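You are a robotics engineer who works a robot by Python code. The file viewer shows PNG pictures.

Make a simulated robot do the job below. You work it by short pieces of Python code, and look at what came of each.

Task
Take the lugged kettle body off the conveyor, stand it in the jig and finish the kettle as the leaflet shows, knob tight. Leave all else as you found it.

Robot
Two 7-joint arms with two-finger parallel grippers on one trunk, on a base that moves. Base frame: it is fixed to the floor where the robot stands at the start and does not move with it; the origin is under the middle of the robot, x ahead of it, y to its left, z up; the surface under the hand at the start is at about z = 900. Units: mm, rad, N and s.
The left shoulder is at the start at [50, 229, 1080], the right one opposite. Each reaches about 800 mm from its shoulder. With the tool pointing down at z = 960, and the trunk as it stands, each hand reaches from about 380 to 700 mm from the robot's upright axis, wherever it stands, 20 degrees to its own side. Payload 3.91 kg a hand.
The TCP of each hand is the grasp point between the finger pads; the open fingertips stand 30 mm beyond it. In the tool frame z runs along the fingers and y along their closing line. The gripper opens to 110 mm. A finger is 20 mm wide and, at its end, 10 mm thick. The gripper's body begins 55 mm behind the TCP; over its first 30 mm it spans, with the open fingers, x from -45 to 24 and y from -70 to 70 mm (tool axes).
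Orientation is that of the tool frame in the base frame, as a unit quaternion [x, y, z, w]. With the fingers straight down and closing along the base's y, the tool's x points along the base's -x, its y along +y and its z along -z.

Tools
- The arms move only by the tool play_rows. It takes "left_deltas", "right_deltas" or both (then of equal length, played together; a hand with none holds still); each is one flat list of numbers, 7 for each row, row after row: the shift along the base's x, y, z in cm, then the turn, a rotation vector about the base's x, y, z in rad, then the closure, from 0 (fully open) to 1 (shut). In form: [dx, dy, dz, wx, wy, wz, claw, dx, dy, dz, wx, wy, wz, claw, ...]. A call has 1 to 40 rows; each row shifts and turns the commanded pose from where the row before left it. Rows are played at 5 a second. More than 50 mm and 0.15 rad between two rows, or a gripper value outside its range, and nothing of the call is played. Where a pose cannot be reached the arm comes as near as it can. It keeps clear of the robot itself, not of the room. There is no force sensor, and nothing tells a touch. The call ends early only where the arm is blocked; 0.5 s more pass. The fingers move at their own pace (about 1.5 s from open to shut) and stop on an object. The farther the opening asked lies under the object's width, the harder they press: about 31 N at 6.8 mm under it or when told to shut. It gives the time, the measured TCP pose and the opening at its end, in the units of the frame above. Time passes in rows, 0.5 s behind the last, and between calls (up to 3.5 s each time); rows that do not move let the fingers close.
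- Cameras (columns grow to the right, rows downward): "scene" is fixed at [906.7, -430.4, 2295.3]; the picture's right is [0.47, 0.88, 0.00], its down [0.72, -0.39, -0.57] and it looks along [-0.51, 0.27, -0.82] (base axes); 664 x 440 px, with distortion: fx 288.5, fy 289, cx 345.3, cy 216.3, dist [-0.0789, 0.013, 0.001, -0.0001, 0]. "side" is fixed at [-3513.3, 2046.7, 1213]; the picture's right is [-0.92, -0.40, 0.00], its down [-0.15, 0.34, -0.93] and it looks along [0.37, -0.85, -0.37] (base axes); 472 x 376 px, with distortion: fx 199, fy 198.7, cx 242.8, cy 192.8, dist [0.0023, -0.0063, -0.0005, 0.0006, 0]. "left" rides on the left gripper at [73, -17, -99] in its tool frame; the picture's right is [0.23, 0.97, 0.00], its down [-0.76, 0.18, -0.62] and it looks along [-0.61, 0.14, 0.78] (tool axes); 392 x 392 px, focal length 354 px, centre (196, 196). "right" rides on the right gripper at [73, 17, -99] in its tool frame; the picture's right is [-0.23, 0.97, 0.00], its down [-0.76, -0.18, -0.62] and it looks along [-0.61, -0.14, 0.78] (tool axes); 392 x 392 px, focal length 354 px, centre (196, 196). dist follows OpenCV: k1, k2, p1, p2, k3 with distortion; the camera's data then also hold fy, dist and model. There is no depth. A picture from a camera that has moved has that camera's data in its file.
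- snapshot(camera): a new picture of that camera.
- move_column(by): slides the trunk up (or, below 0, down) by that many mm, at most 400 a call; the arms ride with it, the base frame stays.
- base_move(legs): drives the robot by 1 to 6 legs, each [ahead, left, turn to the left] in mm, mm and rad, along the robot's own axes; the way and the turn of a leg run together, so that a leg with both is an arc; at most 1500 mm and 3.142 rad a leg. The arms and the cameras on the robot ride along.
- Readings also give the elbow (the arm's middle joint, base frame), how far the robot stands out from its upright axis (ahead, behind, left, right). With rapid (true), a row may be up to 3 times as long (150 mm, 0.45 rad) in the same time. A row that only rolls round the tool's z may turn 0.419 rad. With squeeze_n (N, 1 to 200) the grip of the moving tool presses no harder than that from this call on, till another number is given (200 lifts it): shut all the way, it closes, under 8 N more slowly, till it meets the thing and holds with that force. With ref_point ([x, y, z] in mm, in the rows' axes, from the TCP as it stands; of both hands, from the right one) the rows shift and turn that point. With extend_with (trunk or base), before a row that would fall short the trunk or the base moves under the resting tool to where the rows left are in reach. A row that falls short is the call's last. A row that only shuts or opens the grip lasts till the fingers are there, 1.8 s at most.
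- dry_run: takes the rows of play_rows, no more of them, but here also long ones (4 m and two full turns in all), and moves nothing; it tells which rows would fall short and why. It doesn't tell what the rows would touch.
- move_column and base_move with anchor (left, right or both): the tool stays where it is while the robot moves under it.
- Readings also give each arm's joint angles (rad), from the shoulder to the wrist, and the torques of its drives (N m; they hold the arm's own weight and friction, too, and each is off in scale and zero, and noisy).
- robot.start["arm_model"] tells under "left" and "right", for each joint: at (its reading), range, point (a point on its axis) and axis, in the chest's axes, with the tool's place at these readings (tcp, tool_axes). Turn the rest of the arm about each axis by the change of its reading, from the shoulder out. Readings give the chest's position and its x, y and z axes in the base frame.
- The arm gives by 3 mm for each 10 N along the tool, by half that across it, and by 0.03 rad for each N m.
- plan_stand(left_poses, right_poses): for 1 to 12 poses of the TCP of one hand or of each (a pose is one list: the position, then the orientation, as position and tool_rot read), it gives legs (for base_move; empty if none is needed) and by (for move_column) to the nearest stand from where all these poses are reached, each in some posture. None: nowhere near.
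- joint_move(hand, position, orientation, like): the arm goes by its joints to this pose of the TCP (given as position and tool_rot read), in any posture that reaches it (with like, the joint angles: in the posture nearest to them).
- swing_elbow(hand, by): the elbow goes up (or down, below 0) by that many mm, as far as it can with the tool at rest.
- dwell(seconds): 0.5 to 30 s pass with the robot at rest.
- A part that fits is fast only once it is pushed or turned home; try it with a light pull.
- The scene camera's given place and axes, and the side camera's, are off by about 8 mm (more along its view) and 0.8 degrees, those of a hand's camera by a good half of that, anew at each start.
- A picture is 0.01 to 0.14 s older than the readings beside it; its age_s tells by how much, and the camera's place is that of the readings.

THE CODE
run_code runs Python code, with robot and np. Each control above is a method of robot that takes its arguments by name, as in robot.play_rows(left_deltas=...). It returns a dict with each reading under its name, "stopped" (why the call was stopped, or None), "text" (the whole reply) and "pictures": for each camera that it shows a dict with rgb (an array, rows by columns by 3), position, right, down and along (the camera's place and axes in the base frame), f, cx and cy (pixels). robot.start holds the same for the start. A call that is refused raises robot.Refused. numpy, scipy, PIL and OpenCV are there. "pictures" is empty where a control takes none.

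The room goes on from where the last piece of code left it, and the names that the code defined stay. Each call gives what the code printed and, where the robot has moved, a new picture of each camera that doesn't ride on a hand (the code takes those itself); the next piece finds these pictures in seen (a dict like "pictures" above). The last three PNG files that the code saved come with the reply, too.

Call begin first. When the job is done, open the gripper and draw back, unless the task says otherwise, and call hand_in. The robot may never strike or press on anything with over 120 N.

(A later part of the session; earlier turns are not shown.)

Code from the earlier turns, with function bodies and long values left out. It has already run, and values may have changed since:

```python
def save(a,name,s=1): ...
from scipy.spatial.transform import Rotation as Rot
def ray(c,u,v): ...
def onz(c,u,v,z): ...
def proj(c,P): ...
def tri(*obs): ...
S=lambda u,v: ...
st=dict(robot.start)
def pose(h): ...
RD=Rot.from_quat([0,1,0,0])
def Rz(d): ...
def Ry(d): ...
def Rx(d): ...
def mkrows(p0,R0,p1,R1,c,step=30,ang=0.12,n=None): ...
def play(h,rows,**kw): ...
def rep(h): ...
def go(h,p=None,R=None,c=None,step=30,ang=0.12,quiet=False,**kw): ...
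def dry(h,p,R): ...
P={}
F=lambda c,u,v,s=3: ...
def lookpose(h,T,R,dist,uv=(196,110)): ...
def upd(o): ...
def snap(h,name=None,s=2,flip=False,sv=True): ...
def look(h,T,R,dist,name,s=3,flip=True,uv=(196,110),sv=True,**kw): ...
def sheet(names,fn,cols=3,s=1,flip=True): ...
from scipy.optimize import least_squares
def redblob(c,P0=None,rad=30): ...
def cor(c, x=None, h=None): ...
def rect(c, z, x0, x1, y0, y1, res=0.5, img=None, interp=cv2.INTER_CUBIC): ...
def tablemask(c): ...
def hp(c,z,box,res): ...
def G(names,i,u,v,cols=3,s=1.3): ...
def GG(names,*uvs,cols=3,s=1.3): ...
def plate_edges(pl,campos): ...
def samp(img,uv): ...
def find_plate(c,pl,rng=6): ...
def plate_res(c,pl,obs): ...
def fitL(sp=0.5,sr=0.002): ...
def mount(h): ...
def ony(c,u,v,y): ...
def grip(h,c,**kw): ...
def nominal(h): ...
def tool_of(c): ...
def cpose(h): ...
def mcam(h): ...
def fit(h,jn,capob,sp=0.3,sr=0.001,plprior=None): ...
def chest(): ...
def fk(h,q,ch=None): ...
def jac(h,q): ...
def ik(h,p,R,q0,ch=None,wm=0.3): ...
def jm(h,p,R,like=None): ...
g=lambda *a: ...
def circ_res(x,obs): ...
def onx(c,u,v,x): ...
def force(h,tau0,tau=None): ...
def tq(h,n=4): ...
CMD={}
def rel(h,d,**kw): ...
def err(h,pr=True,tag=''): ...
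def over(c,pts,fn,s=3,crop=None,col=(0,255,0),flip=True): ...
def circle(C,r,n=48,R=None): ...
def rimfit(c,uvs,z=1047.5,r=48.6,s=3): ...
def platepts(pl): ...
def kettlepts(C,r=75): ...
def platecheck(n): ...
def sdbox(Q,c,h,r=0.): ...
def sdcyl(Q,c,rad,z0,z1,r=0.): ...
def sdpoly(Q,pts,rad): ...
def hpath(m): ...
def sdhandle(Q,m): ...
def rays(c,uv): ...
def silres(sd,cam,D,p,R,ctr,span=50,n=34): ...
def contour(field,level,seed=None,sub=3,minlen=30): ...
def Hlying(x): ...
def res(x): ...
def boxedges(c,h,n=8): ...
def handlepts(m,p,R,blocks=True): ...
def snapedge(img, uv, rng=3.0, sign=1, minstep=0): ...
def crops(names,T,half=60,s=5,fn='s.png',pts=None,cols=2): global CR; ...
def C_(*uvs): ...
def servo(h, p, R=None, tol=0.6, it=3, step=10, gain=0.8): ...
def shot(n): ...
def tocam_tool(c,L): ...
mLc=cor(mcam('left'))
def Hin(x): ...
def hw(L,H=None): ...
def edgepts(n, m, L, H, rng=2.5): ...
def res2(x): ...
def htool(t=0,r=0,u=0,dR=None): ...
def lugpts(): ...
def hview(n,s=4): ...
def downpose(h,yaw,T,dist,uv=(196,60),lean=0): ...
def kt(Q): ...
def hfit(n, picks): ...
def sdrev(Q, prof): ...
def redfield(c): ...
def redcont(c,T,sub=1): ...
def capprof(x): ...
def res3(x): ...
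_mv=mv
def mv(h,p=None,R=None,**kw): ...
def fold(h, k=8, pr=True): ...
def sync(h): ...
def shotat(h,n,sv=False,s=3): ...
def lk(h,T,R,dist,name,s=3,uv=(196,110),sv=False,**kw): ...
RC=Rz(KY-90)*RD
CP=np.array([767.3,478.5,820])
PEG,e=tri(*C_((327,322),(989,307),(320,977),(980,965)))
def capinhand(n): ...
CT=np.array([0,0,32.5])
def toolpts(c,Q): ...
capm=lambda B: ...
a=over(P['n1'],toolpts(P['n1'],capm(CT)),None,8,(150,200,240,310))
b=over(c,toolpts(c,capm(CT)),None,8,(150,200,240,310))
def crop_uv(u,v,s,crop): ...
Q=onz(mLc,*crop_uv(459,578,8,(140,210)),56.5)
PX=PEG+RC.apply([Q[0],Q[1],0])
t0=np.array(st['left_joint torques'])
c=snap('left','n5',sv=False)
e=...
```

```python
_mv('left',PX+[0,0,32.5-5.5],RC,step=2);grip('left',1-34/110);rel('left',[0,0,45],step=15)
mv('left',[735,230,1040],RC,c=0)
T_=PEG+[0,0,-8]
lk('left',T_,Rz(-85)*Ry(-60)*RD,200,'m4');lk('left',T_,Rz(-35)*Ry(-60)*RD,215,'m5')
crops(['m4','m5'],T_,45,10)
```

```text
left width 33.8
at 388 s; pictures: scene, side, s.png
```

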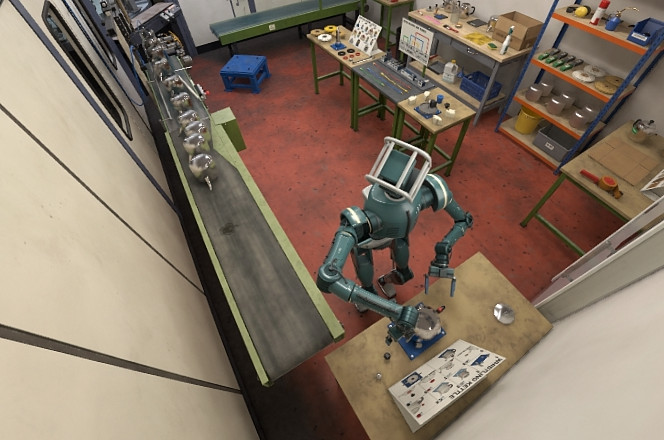

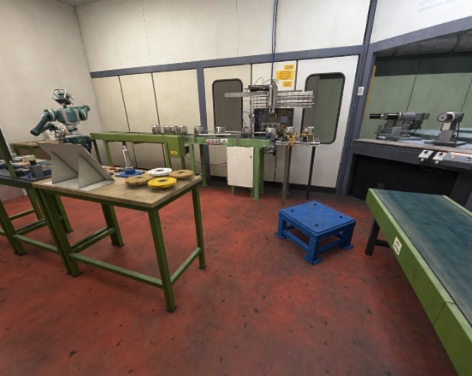

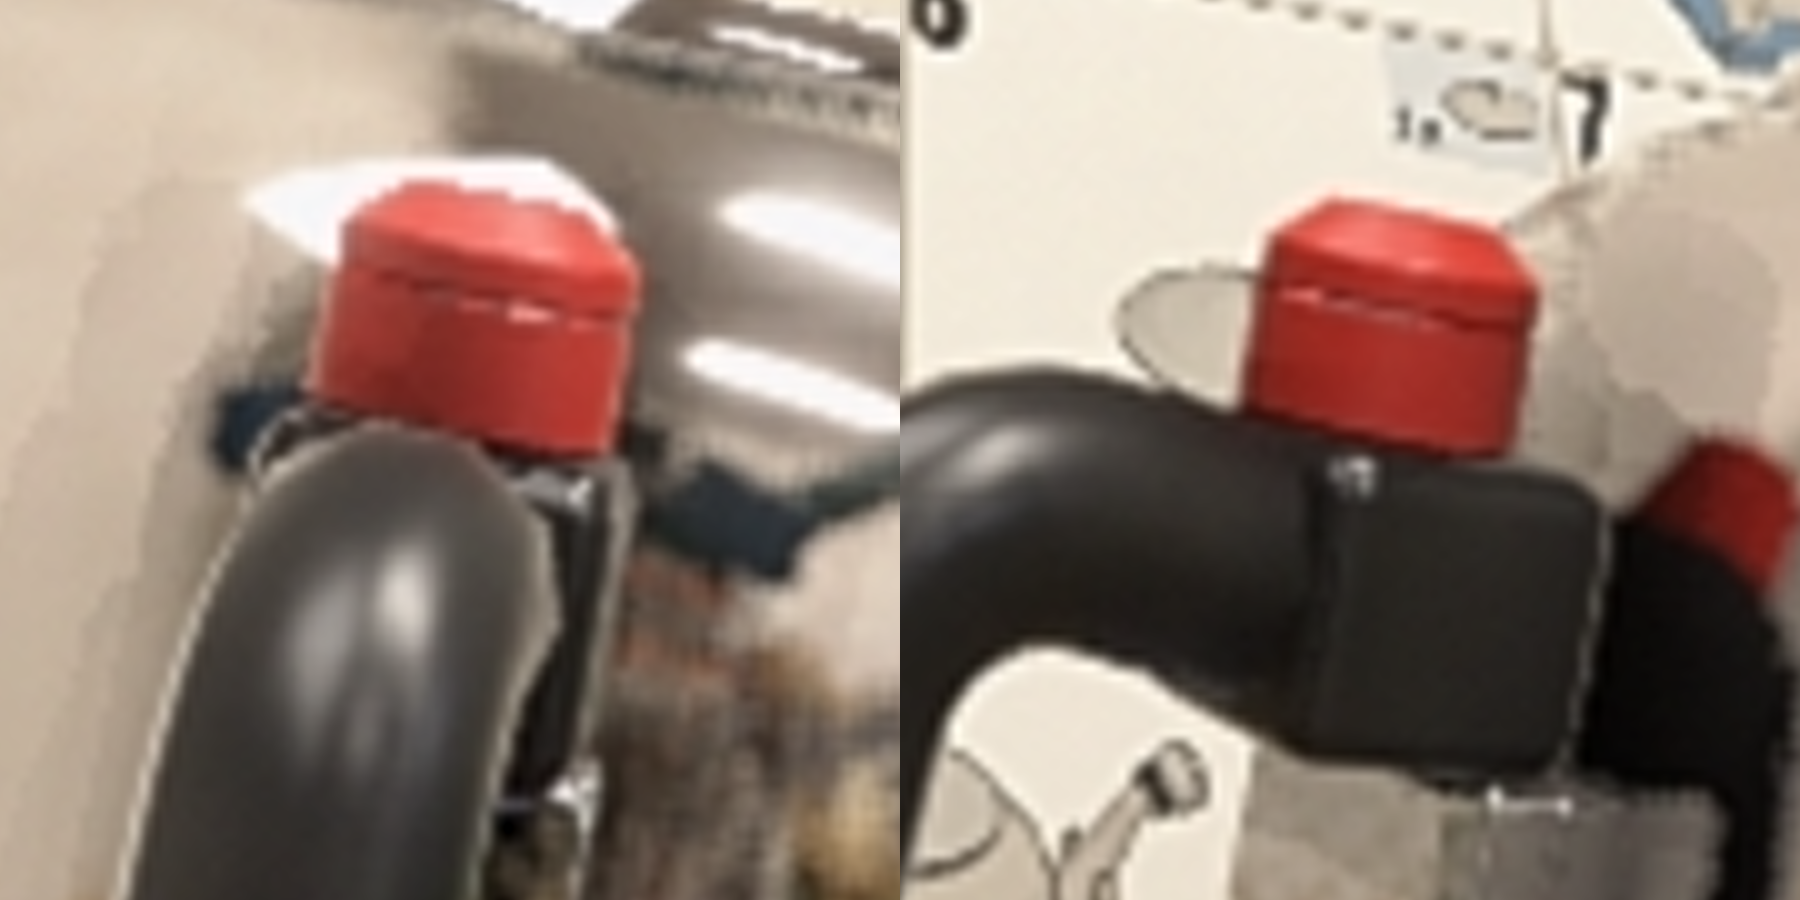

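```python
mv('left',[640,330,1080],RD,c=0)
upd(robot.base_move(legs=[[10,-170,0]]));sync('left');sync('right');print(st['robot x, y, heading']);rep('right');rep('left');print(st['right_elbow'])
SP=np.array([750,-74,973])
V=[(Rz(4)*Ry(-45)*RD,200),(Rz(4)*Ry(-5)*RD,195),(Rz(50)*Ry(-35)*RD,190),(Rz(94)*Ry(10)*RD,190),(Rz(140)*Ry(-30)*RD,200),(Rz(94)*Ry(-55)*RD,190)]
q=np.array(st['right_joint angles'])
for R,d in V:
    p=lookpose('right',SP,R,d);q,e,m=ik('right',p,R,q);tips=p+R.apply([[0,65,30],[0,-65,30]])
    print(p,q,round(e,1),round(m,2),'tip r',np.hypot(tips[:,0]-742,tips[:,1]-47.6),tips[:,2])
```

```text
STOPPED: stopped in leg 1: the robot was blocked (the scanner: something stands in the base's way); the commanded pose is now the measured one
>> stopped in leg 1: the robot was blocked (the scanner: something stands in the base's way); the commanded pose is now the measured one
[256.9, -13.2, -0.01]
right p [ 757.3 -276.1 1129.4] x [-0.99 -0.17 -0.  ] y [-0.17  0.99  0.01] z [-0.    0.01 -1.  ] w 109.9 q [ 2.08  0.77 -2.01  1.54  1.94 -1.51  0.5 ] t 395.8
left p [ 647.5  174.8 1077.9] x [-1.  0. -0.] y [ 0.    1.   -0.01] z [ 0.   -0.01 -1.  ] w 109.8 q [ 1.16  0.78 -0.91  2.08  1.47 -2.01  1.18] t 395.8
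[512.3, -447.9, 1330.2]
[ 685.05  -76.79 1024.08] [ 1.6   0.5  -1.83  2.25  0.65 -1.5   1.8 ] 0.0 0.26 tip r [ 70.7  190.34] [1002.87 1002.87]
[ 735.45  -73.73 1049.57] [ 1.75  0.39 -1.75  1.63  1.65 -1.42  1.14] 0.0 0.59 tip r [ 56.94 186.  ] [1019.69 1019.69]
[ 719.46 -109.13 1029.55] [ 1.36  0.84 -1.45  2.05  1.22 -1.03  0.37] 0.0 0.46 tip r [118.79 189.25] [1004.97 1004.97]
[ 748.7  -67.  1045.9] [ 1.81  0.21 -1.87  1.42  1.76 -1.52 -0.5 ] 0.0 0.48 tip r [137.1  135.85] [1016.35 1016.35]
[ 786.84 -107.19 1039.16] [ 1.58  0.32 -1.66  0.95  2.14 -1.64 -1.83] 0.0 0.37 tip r [195.12 121.39] [1013.18 1013.18]
[ 753.59 -136.98 1010.22] [ 0.92  0.72 -0.9   1.5   1.93 -1.26 -1.15] 0.0 0.74 tip r [173.53 172.55] [993.01 993.01]
at 396 s; pictures: scene, side
```

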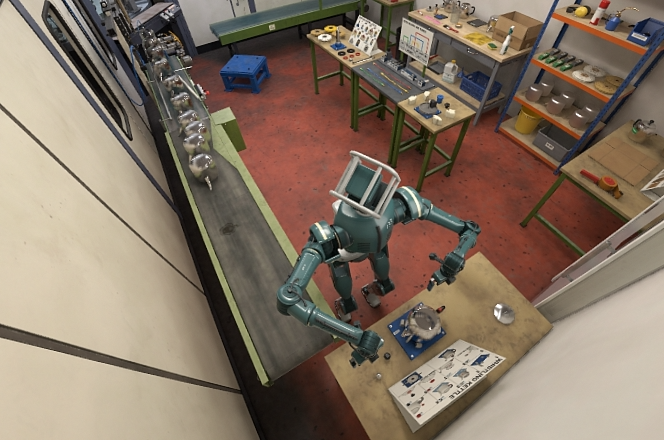

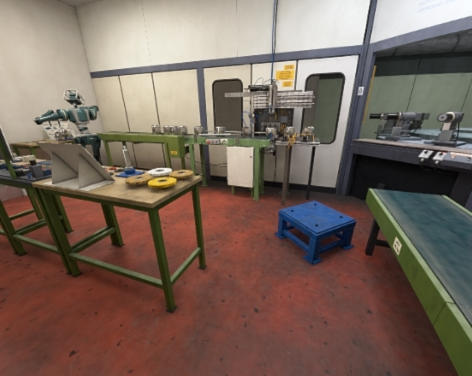

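```python
upd(robot.base_move(legs=[[0,30,0]]));sync('left');sync('right');print(st['robot x, y, heading'])
mv('left',[680,380,1080],RD)
for i,(R,d) in enumerate(V):
    if i==5: mv('right',[770,-150,1050],Rz(110)*Ry(-40)*RD)
    lk('right',SP,R,d+5,'q%d'%i,step=20)
fold('right',12);rep('right');print(st['right_elbow'])
qn_=['q%d'%i for i in range(6)]
crops(qn_,SP,35,9,cols=3)
```

```text
[253.9, 10.7, -0.006]
fold right 12 [0.46 0.19 0.28] [0.01 0.09 0.14] sd [0.76 0.87 0.99]
right p [ 753.5 -142.8 1012.6] x [ 0.04 -0.57 -0.82] y [-1.   -0.07 -0.  ] z [-0.06  0.82 -0.58] w 109.9 q [ 1.39  0.89 -1.61  1.48  2.44 -1.04 -1.42] t 413.3
[511.0, -443.1, 1184.9]
at 413 s; pictures: scene, side, s.png
```

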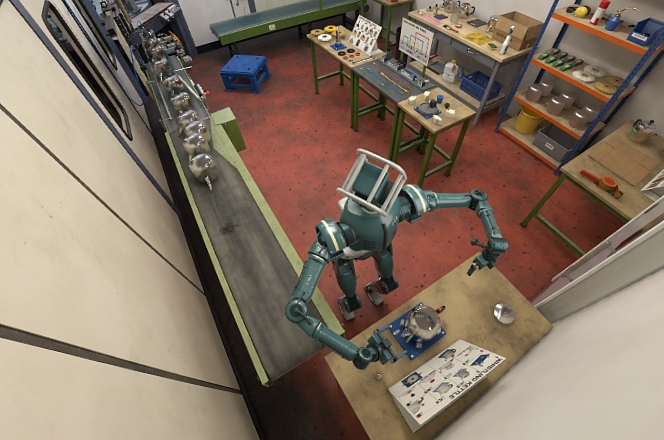

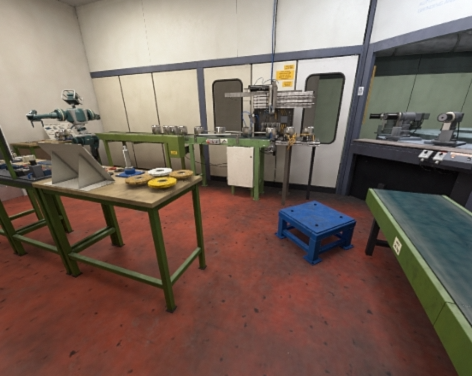

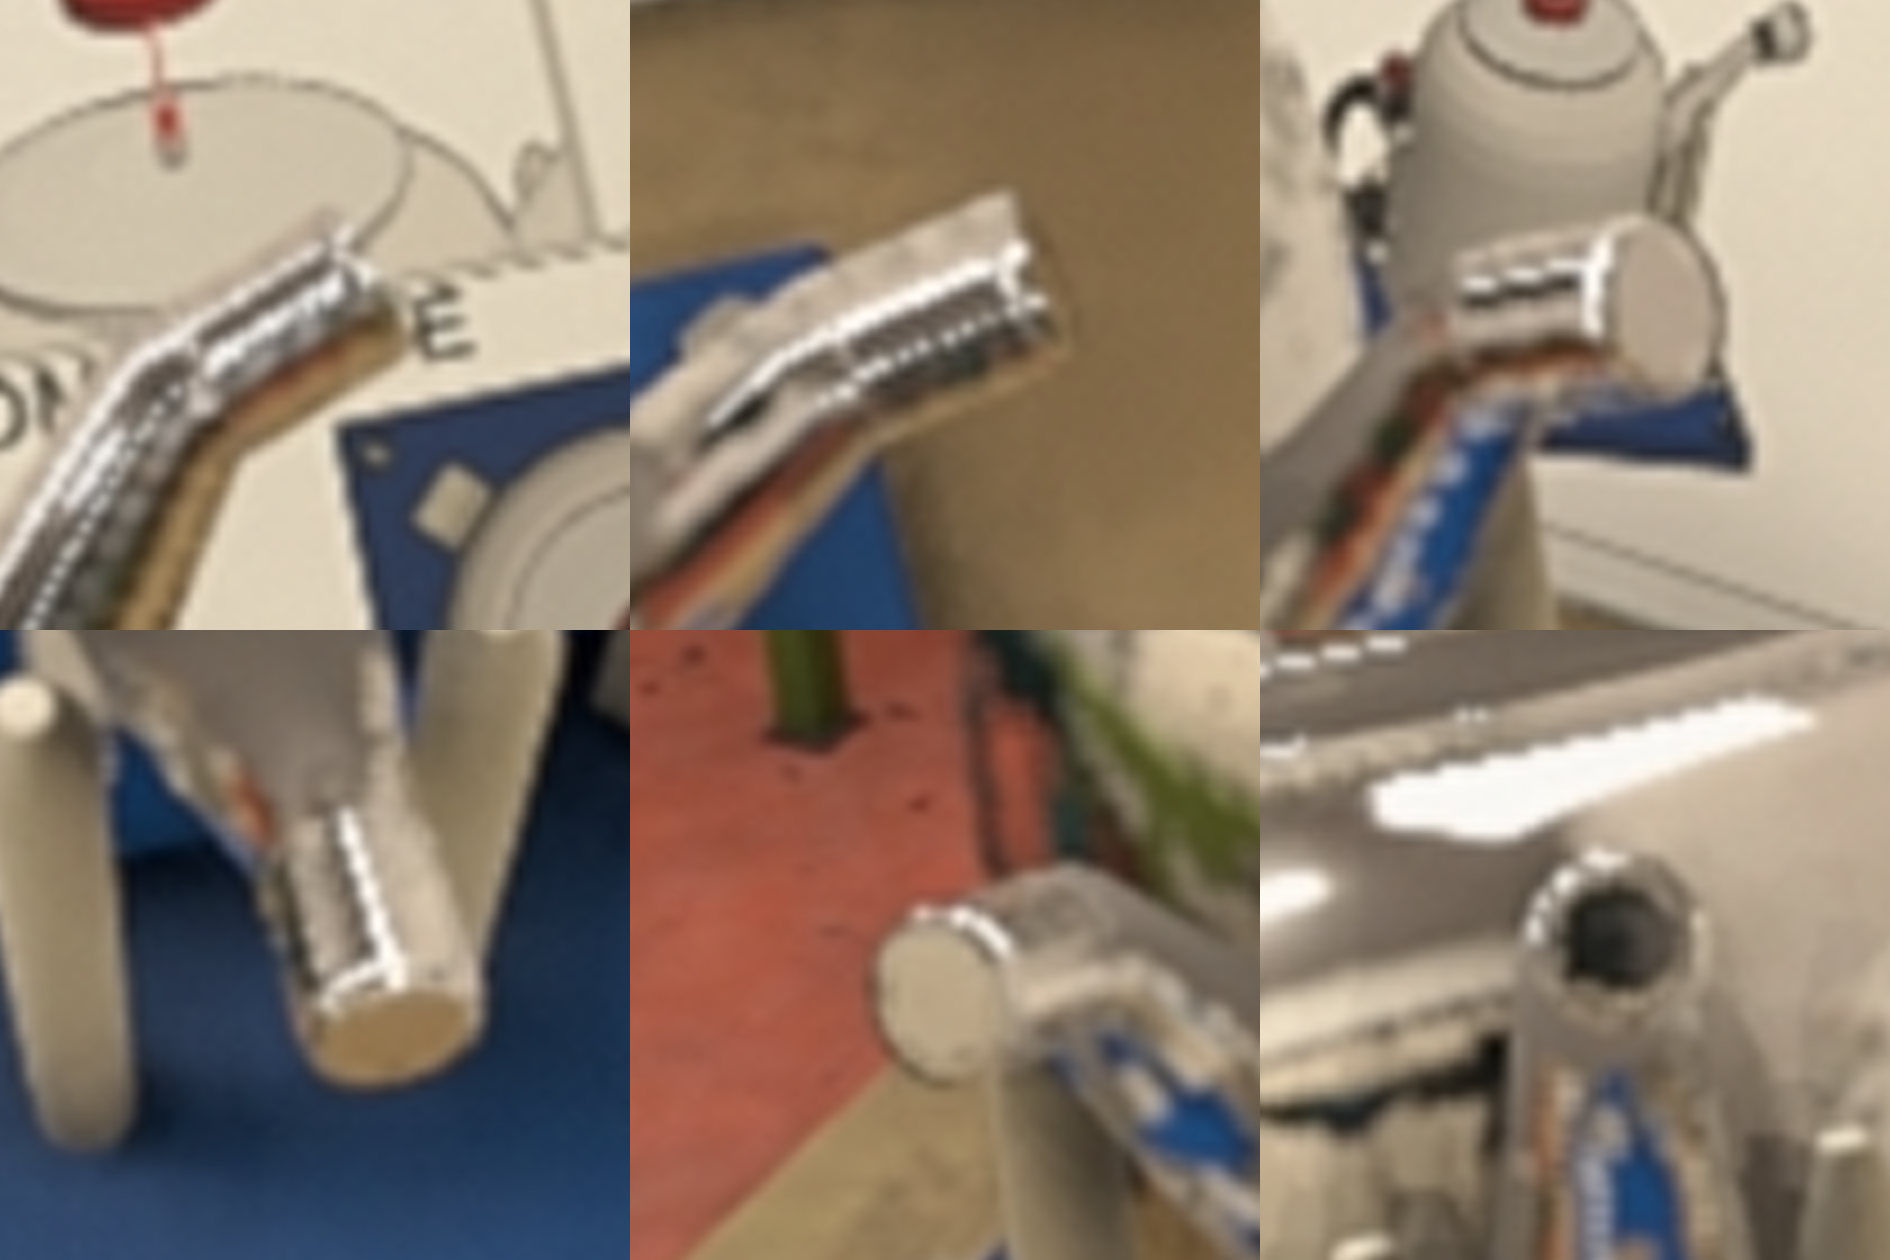

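```python
tipob=C_((372,275),(1043,272),(1666,308),(393,1038),(938,1001),(1616,935))
TIP,e=tri(*tipob);print(TIP,e)
silp=C_((190,297),(320,213),(250,452),(405,358),(830,268),(1005,190),(880,452),(1060,362),(1470,252),(1620,217),(1550,417),(1660,400),(270,900),(300,1030),(425,820),(478,970))
def axdir(az,el): return Rz(az).apply([0,-np.cos(np.radians(el)),np.sin(np.radians(el))])
def res4(x):
    a=axdir(x[0],x[1]);r_=[]
    for i,(c,u,v) in enumerate(silp):
        o,d=ray(c,u,v);n_=np.cross(a,d);n_/=np.linalg.norm(n_)
        o0,d0=ray(*tipob[i//4]);Tv=o0+d0*((TIP-o0)@d0)
        r_.append(abs((o-Tv)@n_)-x[2])
    return r_
s_=least_squares(res4,[4,10,5.5]);print(s_.x,s_.fun)
d=cor(P['q5'])['position']-TIP;d/=np.linalg.norm(d);print('mirror',np.degrees(np.arctan2(d[0],-d[1])),np.degrees(np.arcsin(d[2])))
W0,e=tri(F(cor(P['g0']),526,711),F(cor(P['d0']),1054,914));print('whistle top',W0,e)
K0,e=tri(F(cor(P['g0']),322,886),F(cor(P['d0']),922,1068));print('knob top',K0,e)
mv('right',[760,-220,1030],Rz(60)*Ry(-20)*RD)
Wc=W0-[0,0,14]
V=[(Rz(94)*RD,190),(Rz(50)*Ry(-40)*RD,200),(Rz(0)*Ry(-10)*RD,190),(Rz(-30)*Ry(-30)*RD,200)]
for i,(R,d) in enumerate(V):
    lk('right',Wc,R,d,'w%d'%i,step=20);print(CMD['right'][0])
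fold('right',8)
crops(['w0','w1','w2','w3'],Wc,40,8)
```

```text
[752.49 -79.08 974.35] [1.42 1.07 0.18 0.92 0.69 0.71]
[ 3.76 21.42  5.53] [-0.42 -0.34 -0.21  0.08 -0.09  0.09  0.82 -0.01  0.21  0.35 -0.3  -0.24 -0.4  -0.24  0.14  0.55]
mirror -2.426203757874063 10.016685783239538
whistle top [ 832.83 -239.51  846.21] [0.81 0.81]
knob top [ 779.87 -160.94  848.4 ] [0.32 0.32]
[ 832.42 -245.24  905.23]
[ 792.74 -284.57  888.76]
[ 814.54 -238.7   903.13]
[ 790.79 -213.22  898.37]
fold right 8 [ 0.86 -0.9  -0.  ] [-0.    0.1   0.27] sd [1.46 0.83 0.4 ]
at 424 s; pictures: scene, side, s.png
```

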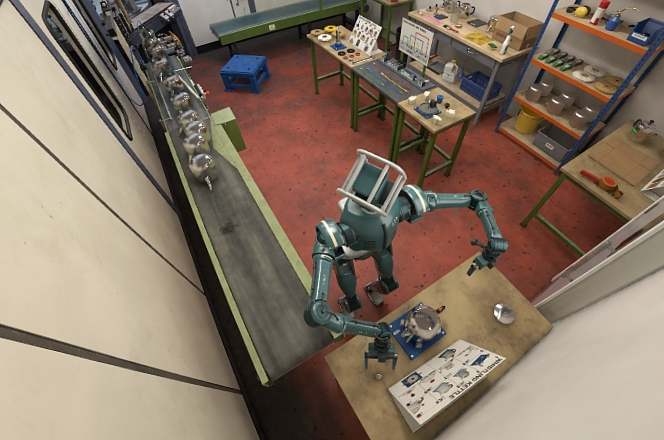

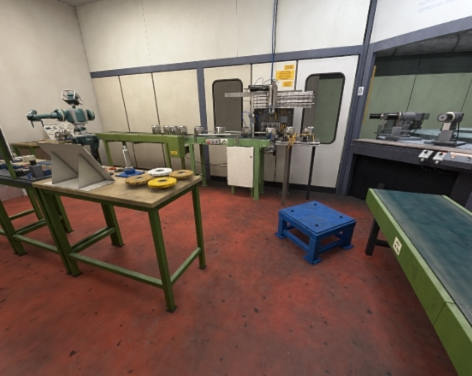

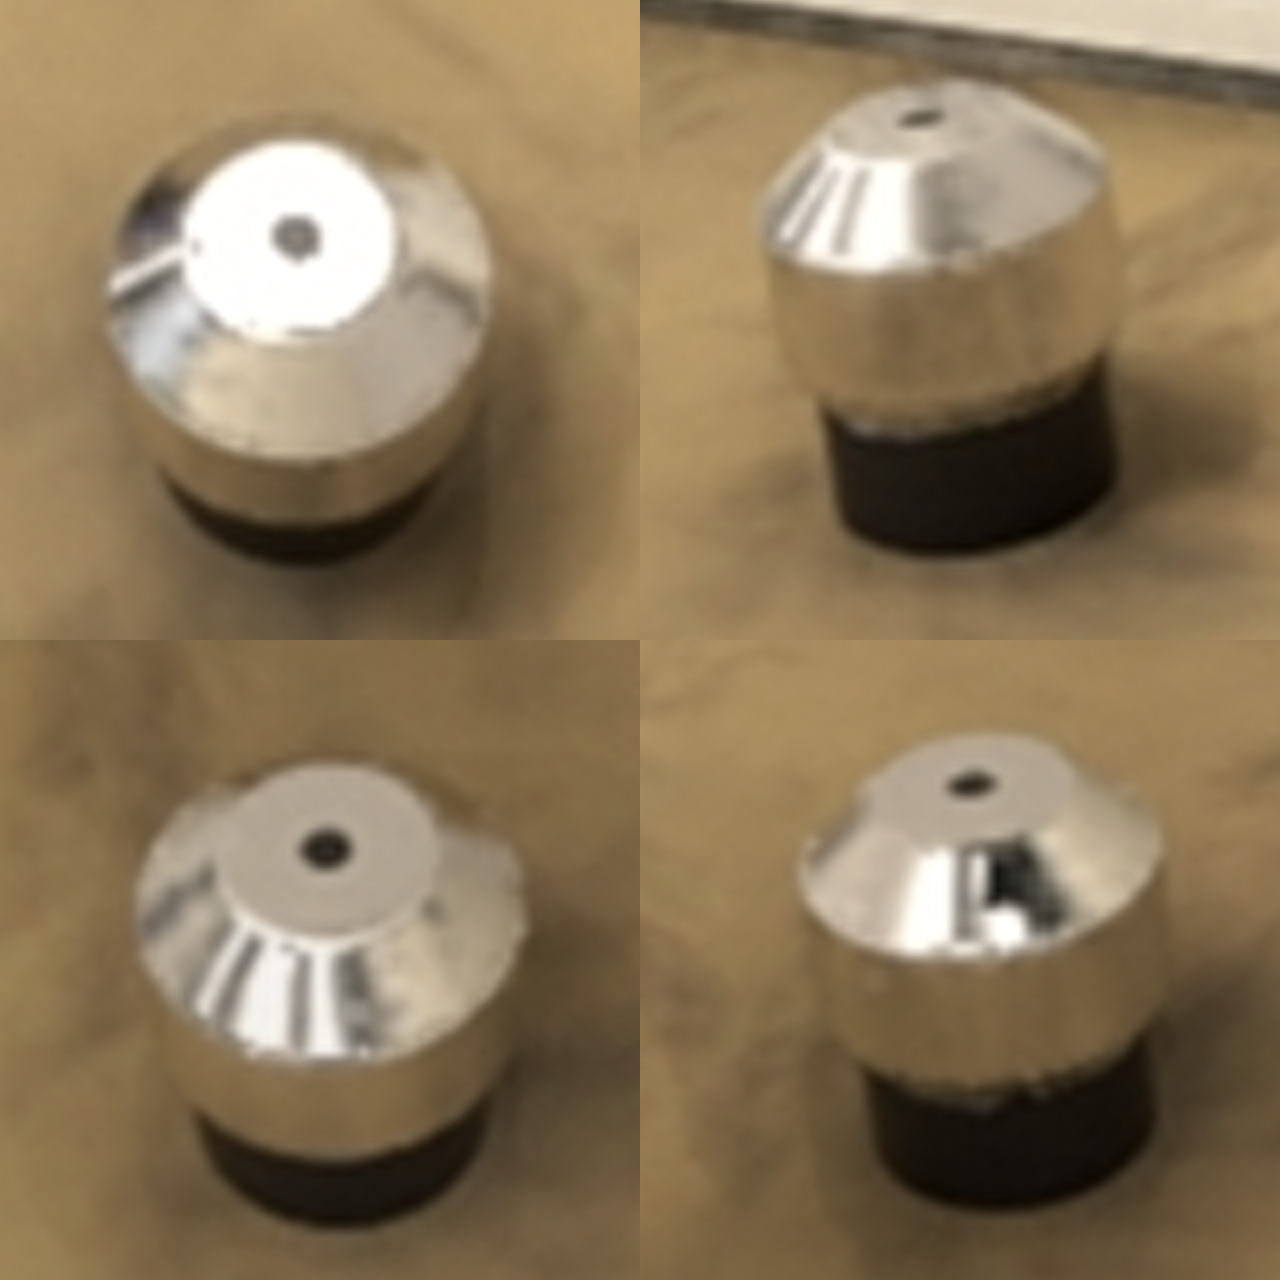

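```python
W0,e=tri(*C_((297,238),(921,118),(326,849),(971,783)));print('whistle top',W0,e)
def rz_of(ob,C):
    o,d=ray(*ob);t=-((o-C)[:2]@d[:2])/(d[:2]@d[:2]);Q=o+t*d;return round(float(np.linalg.norm((Q-C)[:2])),1),round(float(Q[2]),1)
for p_ in ((760,228),(1115,165),(790,370),(1127,300),(820,405),(1107,355),(840,515),(1118,470),(800,875),(1162,835),(862,1070),(1150,1035),(878,1160),(1157,1115)):print(p_,rz_of(C_(p_)[0],W0),end='; ')
print()
Ns=[]
for i in range(0,16,2):
    n_=np.cross(ray(*silp[i])[1],ray(*silp[i+1])[1]);Ns.append(n_/np.linalg.norm(n_))
Ns=np.array(Ns);s_=least_squares(lambda x:np.degrees(Ns@axdir(*x)),[4,20]);print(s_.x,s_.fun)
AX=axdir(5,20.5)
tube=lambda T,a,r=5.5:np.concatenate([circle(T-a*k,r,20,Rot.align_vectors([a],[[0,0,1]])[0]) for k in (0,7,14)])
Tv={}
for i,n in enumerate(qn_):
    o0,d0=ray(*tipob[i]);Tv[n]=o0+d0*((TIP-o0)@d0)
crops(qn_,SP,35,9,cols=3,pts=lambda n:tube(Tv[n],AX))
```

```text
whistle top [ 830.71 -240.07  848.2 ] [0.68 0.53 0.73 0.21]
(760, 228) (11.9, 843.1); (1115, 165) (12.9, 843.4); (790, 370) (11.6, 832.4); (1127, 300) (12.3, 833.3); (820, 405) (9.9, 829.4); (1107, 355) (10.4, 829.4); (840, 515) (9.8, 820.9); (1118, 470) (10.0, 820.6); (800, 875) (12.2, 843.3); (1162, 835) (12.7, 842.7); (862, 1070) (10.0, 826.5); (1150, 1035) (10.5, 826.2); (878, 1160) (9.8, 818.7); (1157, 1115) (10.4, 819.3); 
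[ 5.27 21.04] [ 0.33 -1.59 -0.13  2.67  0.51 -0.58 -2.3   0.67]
at 424 s; pictures: s.png
```

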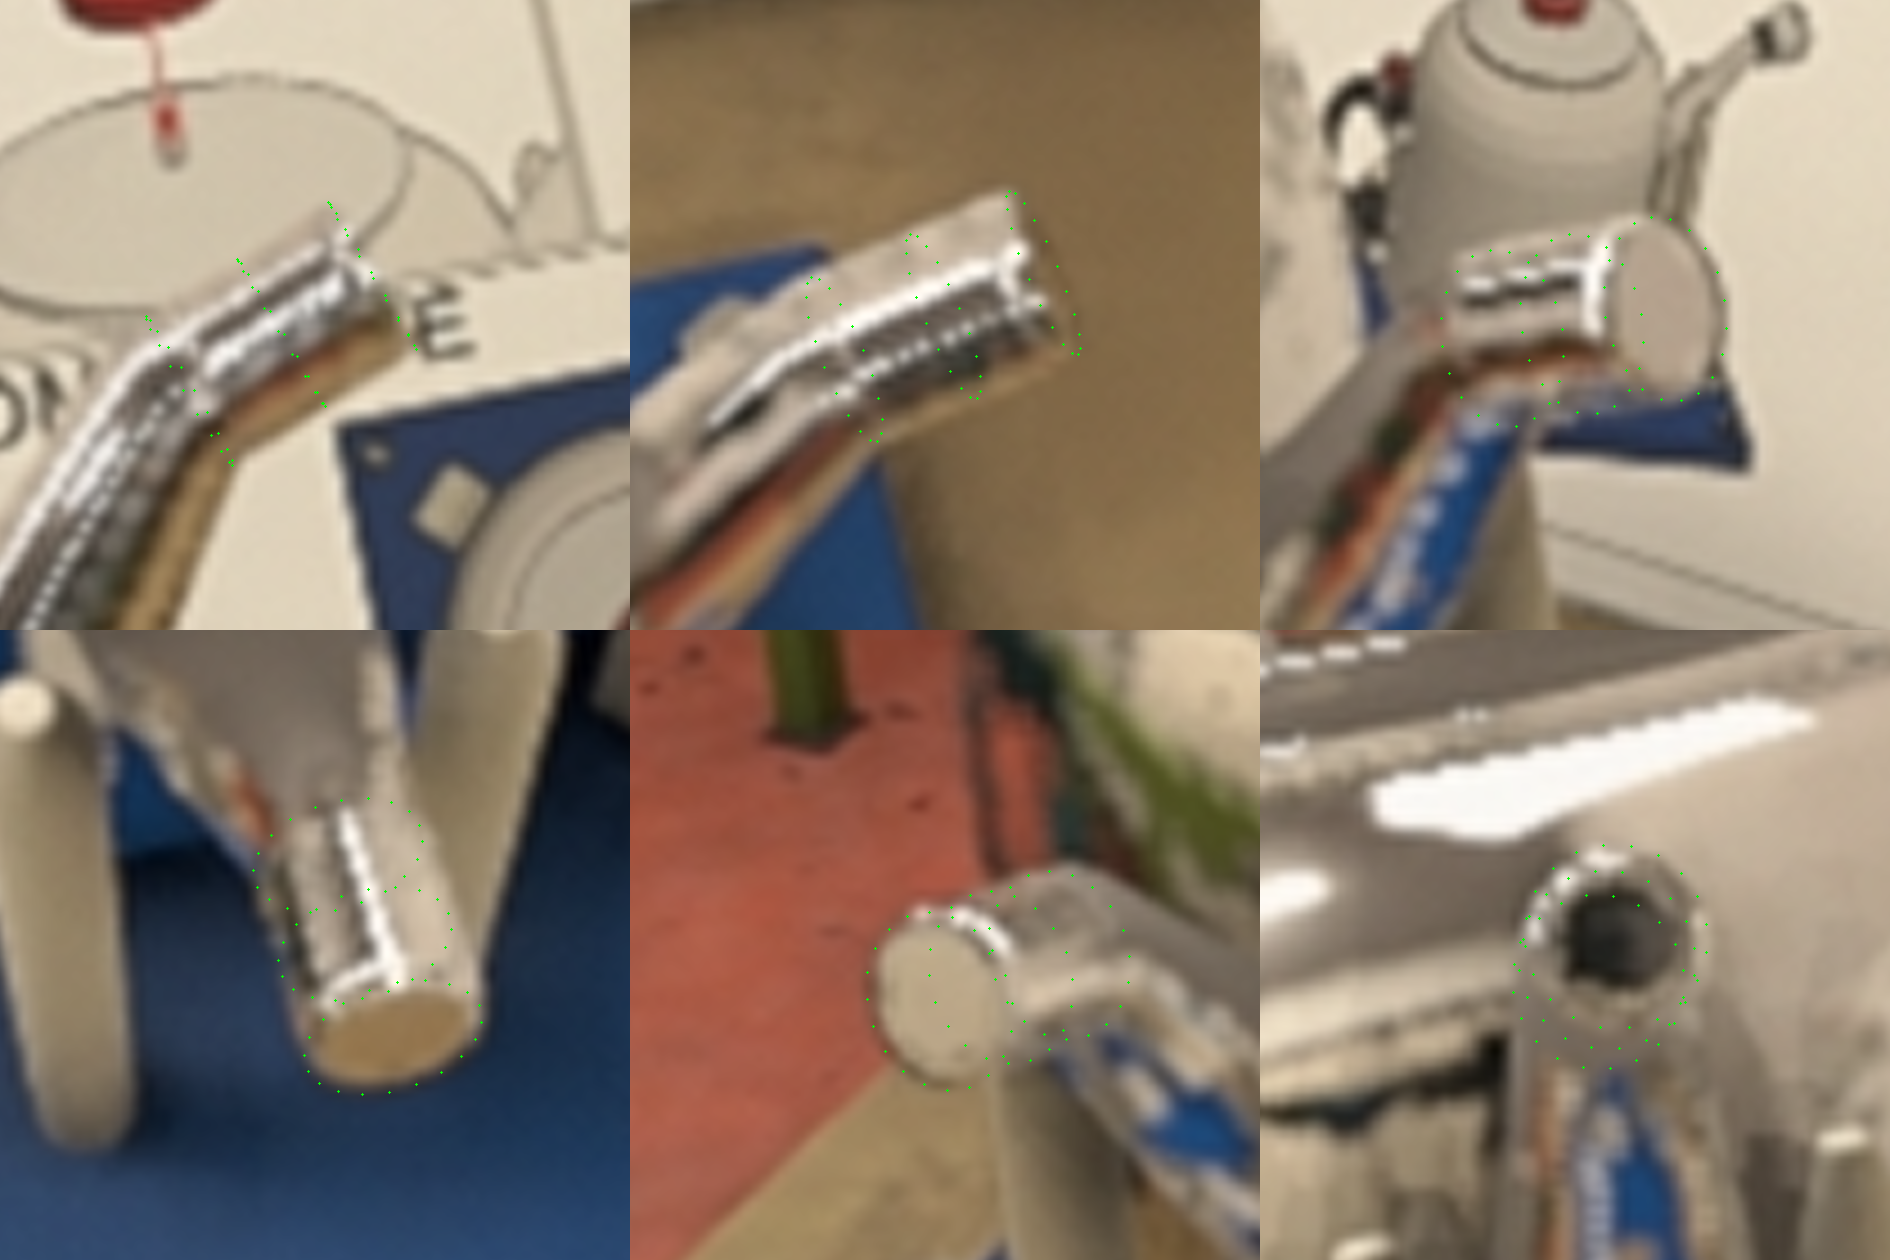

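```python
for R in (Rz(95)*Ry(-69.5)*RD,Rz(5)*Rx(69.5)*RD,Rz(5)*Rx(69.5)*Rz(45)*RD):
    print(R.apply([0,0,1]),-AX)
    for dd in (80,25):
        q,e,m=ik('right',TIP+AX*dd,R,np.array(st['right_joint angles']));print('  ',q,round(e,1),round(m,2),fk('right',q)[2][3])
WB=np.array([W0[0],W0[1],820]);RW=Rz(5)*RD
mv('right',WB+[0,0,110],RW,c=1-42/110);mv('right',WB+[0,0,72],RW,hold=2);c=shotat('right','w4');fold('right',6)
wm=lambda B,s=1:np.r_[circle(B,10),circle(B+s*np.array([0,0,12]),12.2),circle(B+s*np.array([0,0,23]),12.2),circle(B+s*np.array([0,0,28.2]),1.5,10)]
over(c,wm(WB),'w4.png',6,(120,200,280,360));
```

```text
[-0.08  0.93 -0.35] [-0.08  0.93 -0.35]
   [ 1.28  0.86 -1.59  1.31 -0.39  1.14  1.41] 0.0 0.87 [ 507.69 -439.53 1155.14]
   [ 1.24  0.78 -1.6   1.35 -0.42  1.01  1.43] 0.0 0.97 [ 521.68 -421.65 1142.28]
[-0.08  0.93 -0.35] [-0.08  0.93 -0.35]
   [ 0.74  0.67 -0.62  1.31  2.07 -1.44  0.19] 0.0 0.57 [ 482.66 -398.69 1044.  ]
   [ 0.7   0.57 -0.64  1.35  1.98 -1.35  0.22] 0.0 0.65 [ 485.96 -375.01 1025.07]
[-0.08  0.93 -0.35] [-0.08  0.93 -0.35]
   [ 1.37  0.86 -1.74  1.31 -0.29  1.12  2.14] 0.0 0.83 [ 513.01 -438.52 1171.16]
   [ 1.34  0.78 -1.76  1.35 -0.28  0.98  2.13] 0.0 0.8 [ 528.82 -420.1  1161.48]
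fold right 6 [-0.27  0.34 -0.06] [-0.08 -0.06  0.14] sd [1.08 0.8  0.4 ]
at 427 s; pictures: scene, side, w4.png
```

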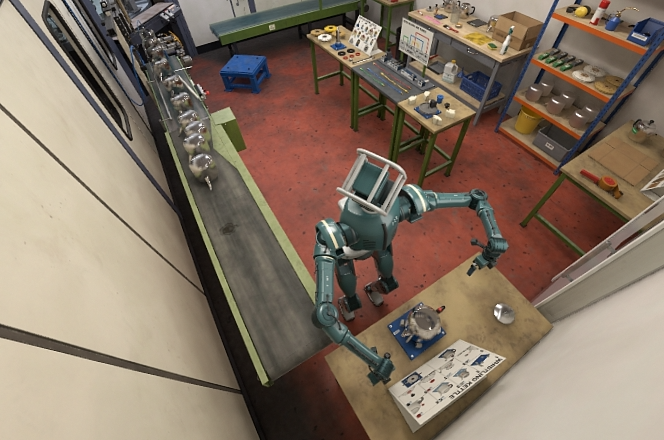

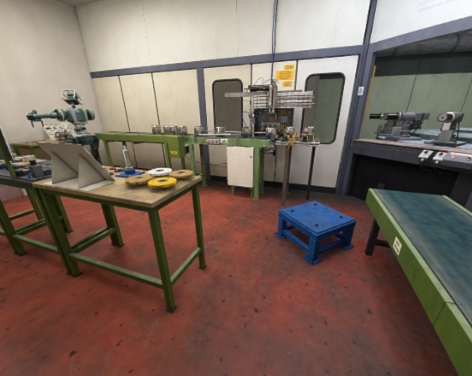

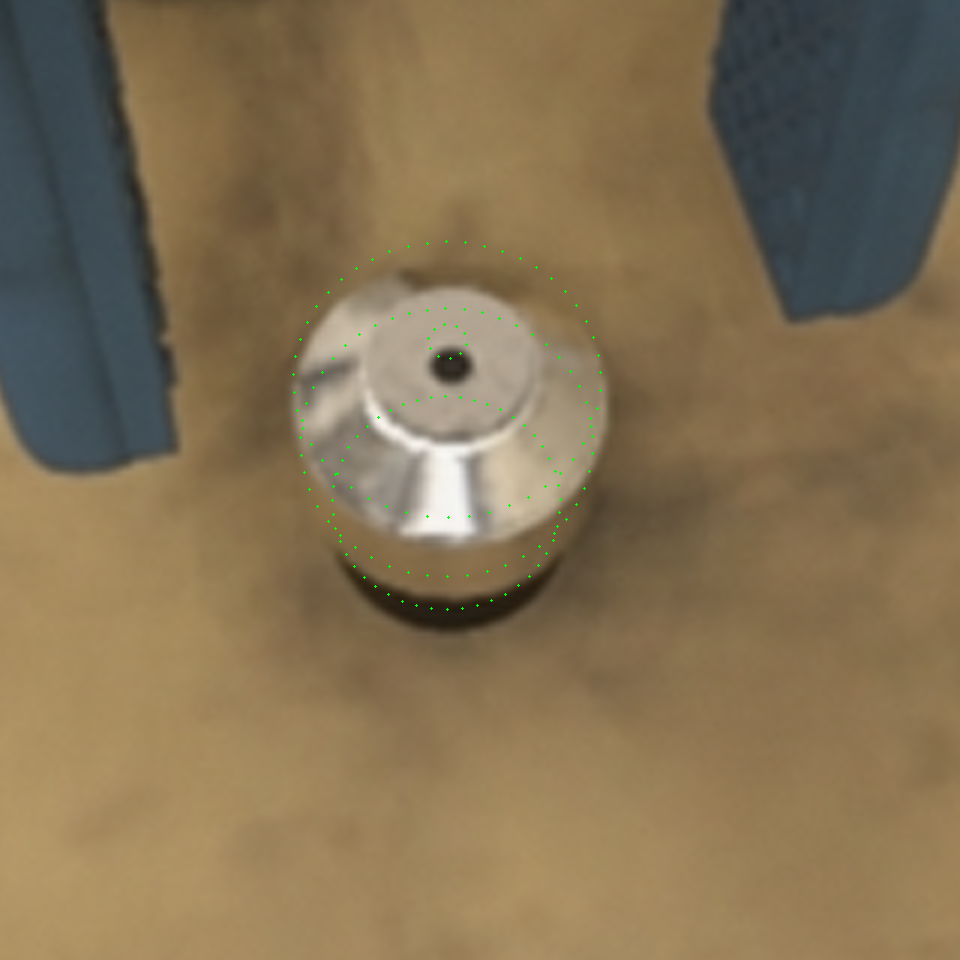

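```python
mRc=cor(mcam('right'))
Q=onz(mRc,*crop_uv(451,365,6,(120,200)),43.8);print(Q,tool_of(c)[0]-CMD['right'][0])
WB2=WB+RW.apply([Q[0],Q[1],0])
mv('right',WB2+[0,0,38.5],RW,step=8,hold=1);grip('right',1);shotat('right','w5')
rel('right',[0,0,40],step=10,hold=1);c=shotat('right','w6')
WT=np.array([0,0,38.5])
save(np.hstack([over(P[n],toolpts(P[n],wm(WT,-1)),None,7,(140,190,260,320)) for n in('w5','w6')]),'w6.png')
```

```text
[ 0.6   0.72 43.8 ] [-1.17 -0.82 -0.23]
right width 23.3
at 430 s; pictures: scene, side, w6.png
```

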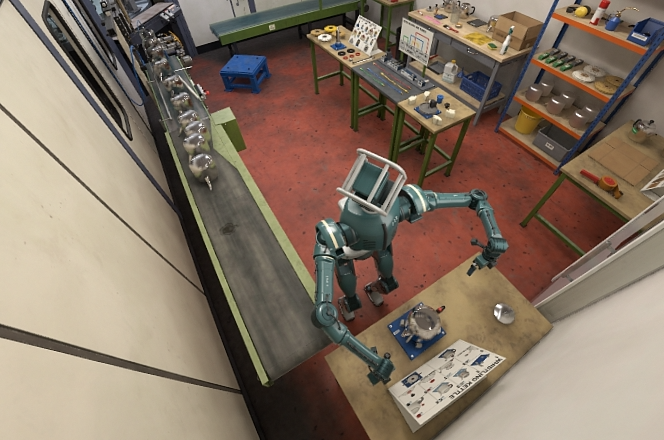

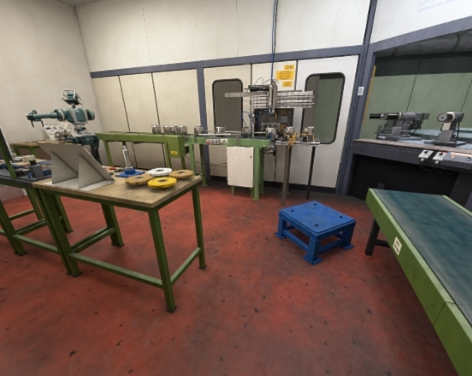

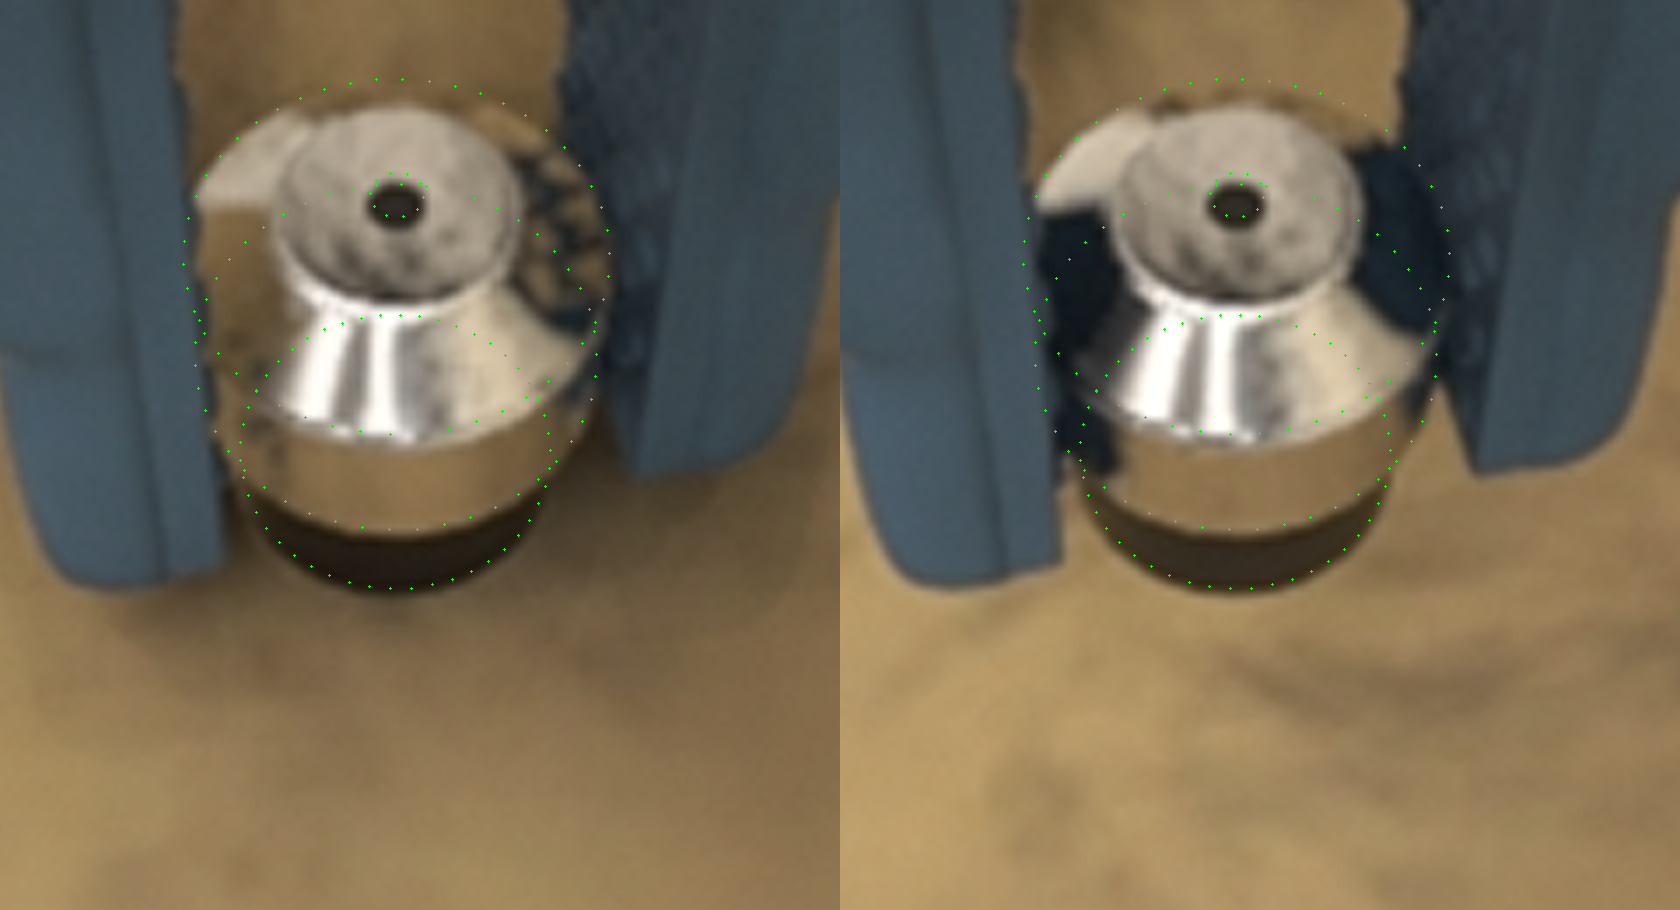

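```python
WT=np.array([0.55,0,38.5]);RS=Rz(5)*Rx(69.5)*RD
def wpose(gap,off=(0,0)): return TIP+AX*gap-RS.apply(WT)+RS.apply([off[0],off[1],0])
mv('right',[790,-240,1020],RW,step=25)
mv('right',wpose(70),RS,ang=.1);mv('right',wpose(45),RS,step=10,hold=1);shotat('right','w7');mv('right',wpose(26),RS,step=8,hold=2);c=shotat('right','w8');fold('right',6);rep('right');print(st['right_elbow'])
save(np.hstack([over(P[n],np.r_[toolpts(P[n],wm(WT,-1)),tube(TIP,AX)],None,6,(130,210,270,392)) for n in('w7','w8')]),'w8.png')
```

```text
fold right 6 [-0.14 -0.28 -0.31] [0.15 0.2  0.12] sd [0.29 0.4  0.61]
right p [ 757.9 -139.2  996.8] x [-1.   -0.09  0.  ] y [-0.03  0.35  0.94] z [-0.09  0.93 -0.35] w 23.3 q [ 1.07  0.83 -1.29  1.32  2.53 -1.16 -0.03] t 437.3
[499.5, -430.4, 1120.7]
at 437 s; pictures: scene, side, w8.png
```

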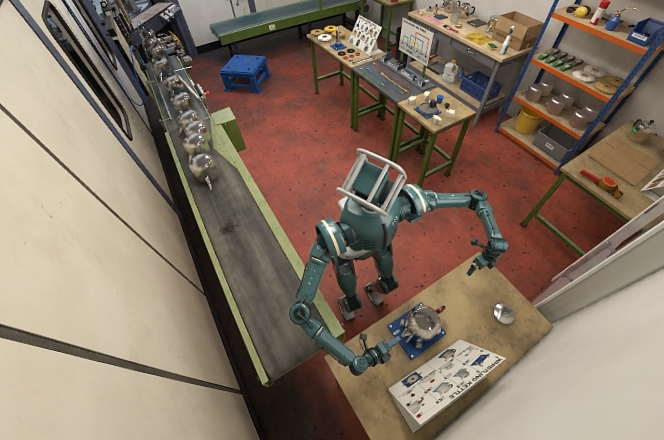

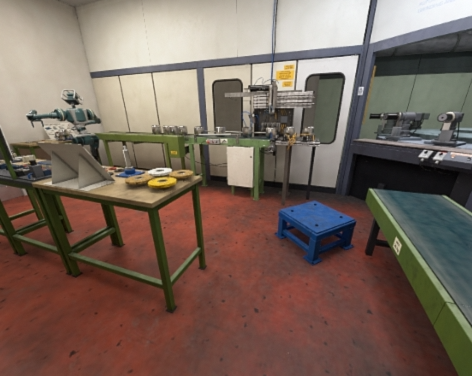

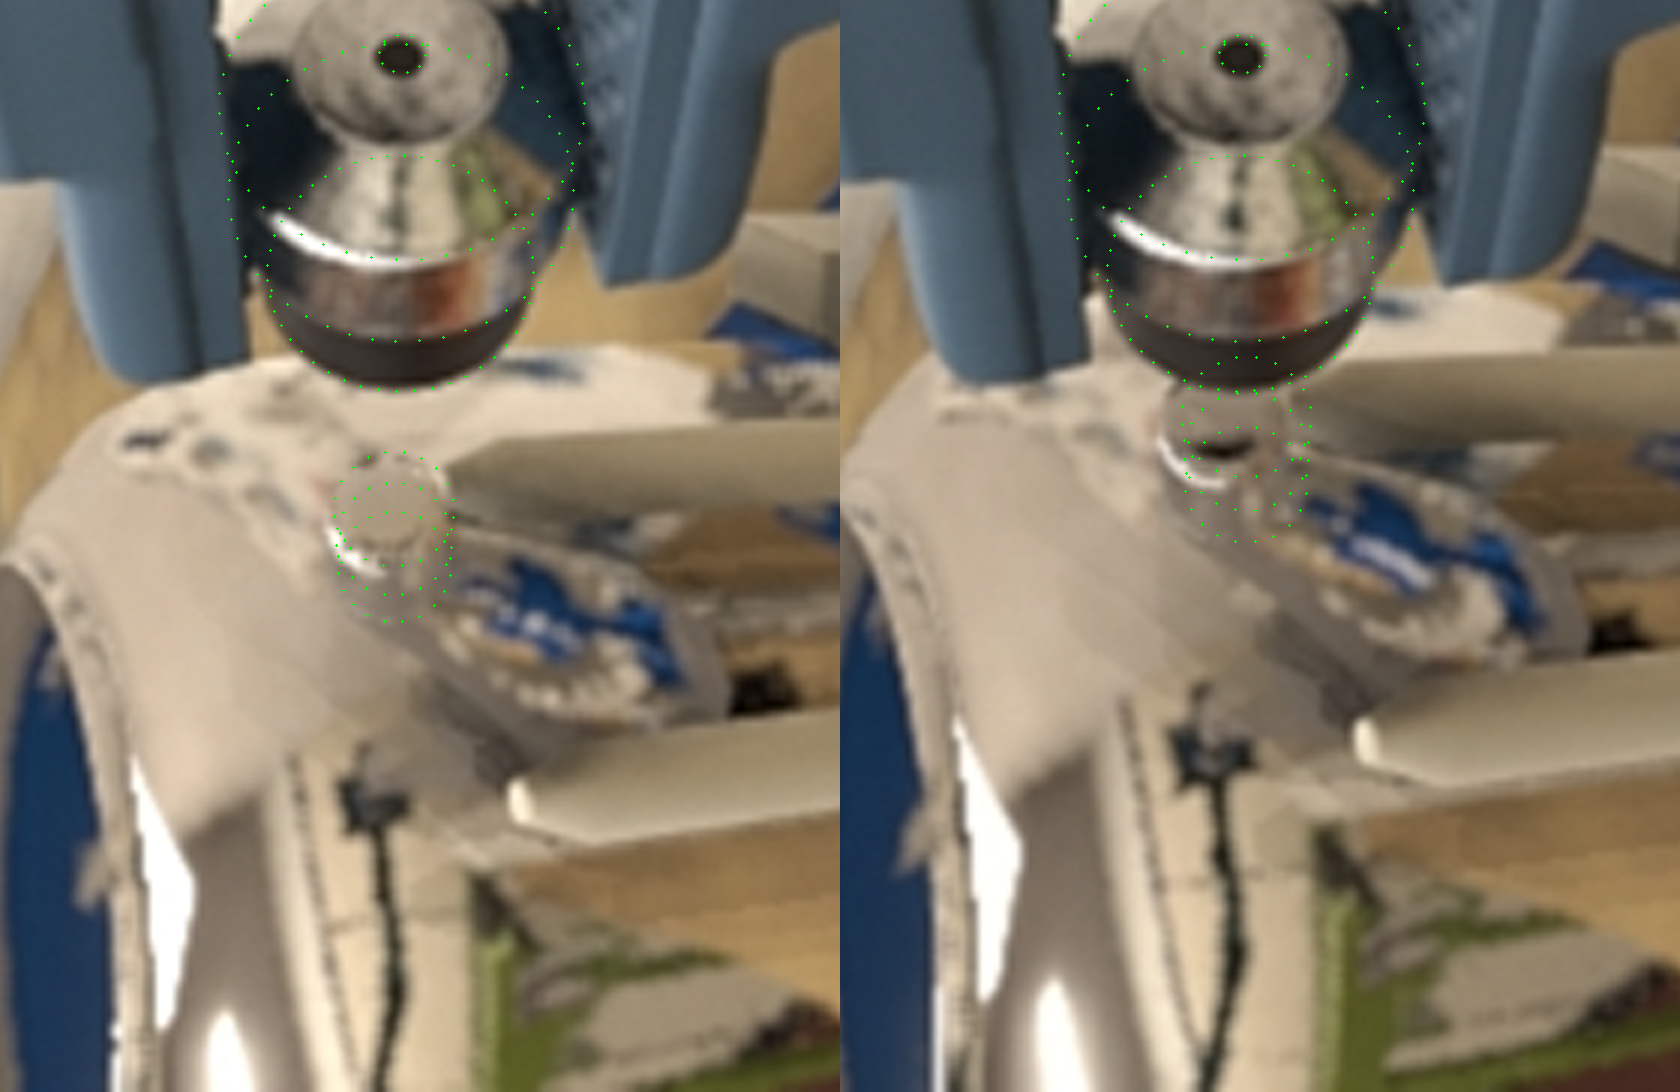

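```python
Q1=onz(mRc,*crop_uv(388,508,6,(130,210)),83.5);Q2=onz(mRc,*crop_uv(384,425,6,(130,210)),64.5);print(Q1,Q2)
WO=np.array([0.,0.]);WO=(Q1[:2]+Q2[:2])/2-WT[:2];print(WO)
mv('right',wpose(6,WO),RS,step=6,hold=1)
p,R=downpose('left',-70,TIP+AX*3,235,uv=(196,110),lean=-15);print(p,ik('left',p,R,np.array(st['left_joint angles'])),(p+R.apply([[0,65,30],[0,-65,30]])).round())
```

```text
[ 0.05  0.85 83.5 ] [ 0.69  1.34 64.5 ]
[-0.18  1.09]
[ 766.42  -73.65 1090.74] (array([ 1.71, -0.4 , -1.72,  0.38,  1.88, -1.85, -0.49]), np.float64(0.07471836979338942), np.float64(1.812439087700568e-13)) [[ 821.  -51. 1050.]
 [ 699.  -89. 1073.]]
at 438 s; pictures: scene, side
```

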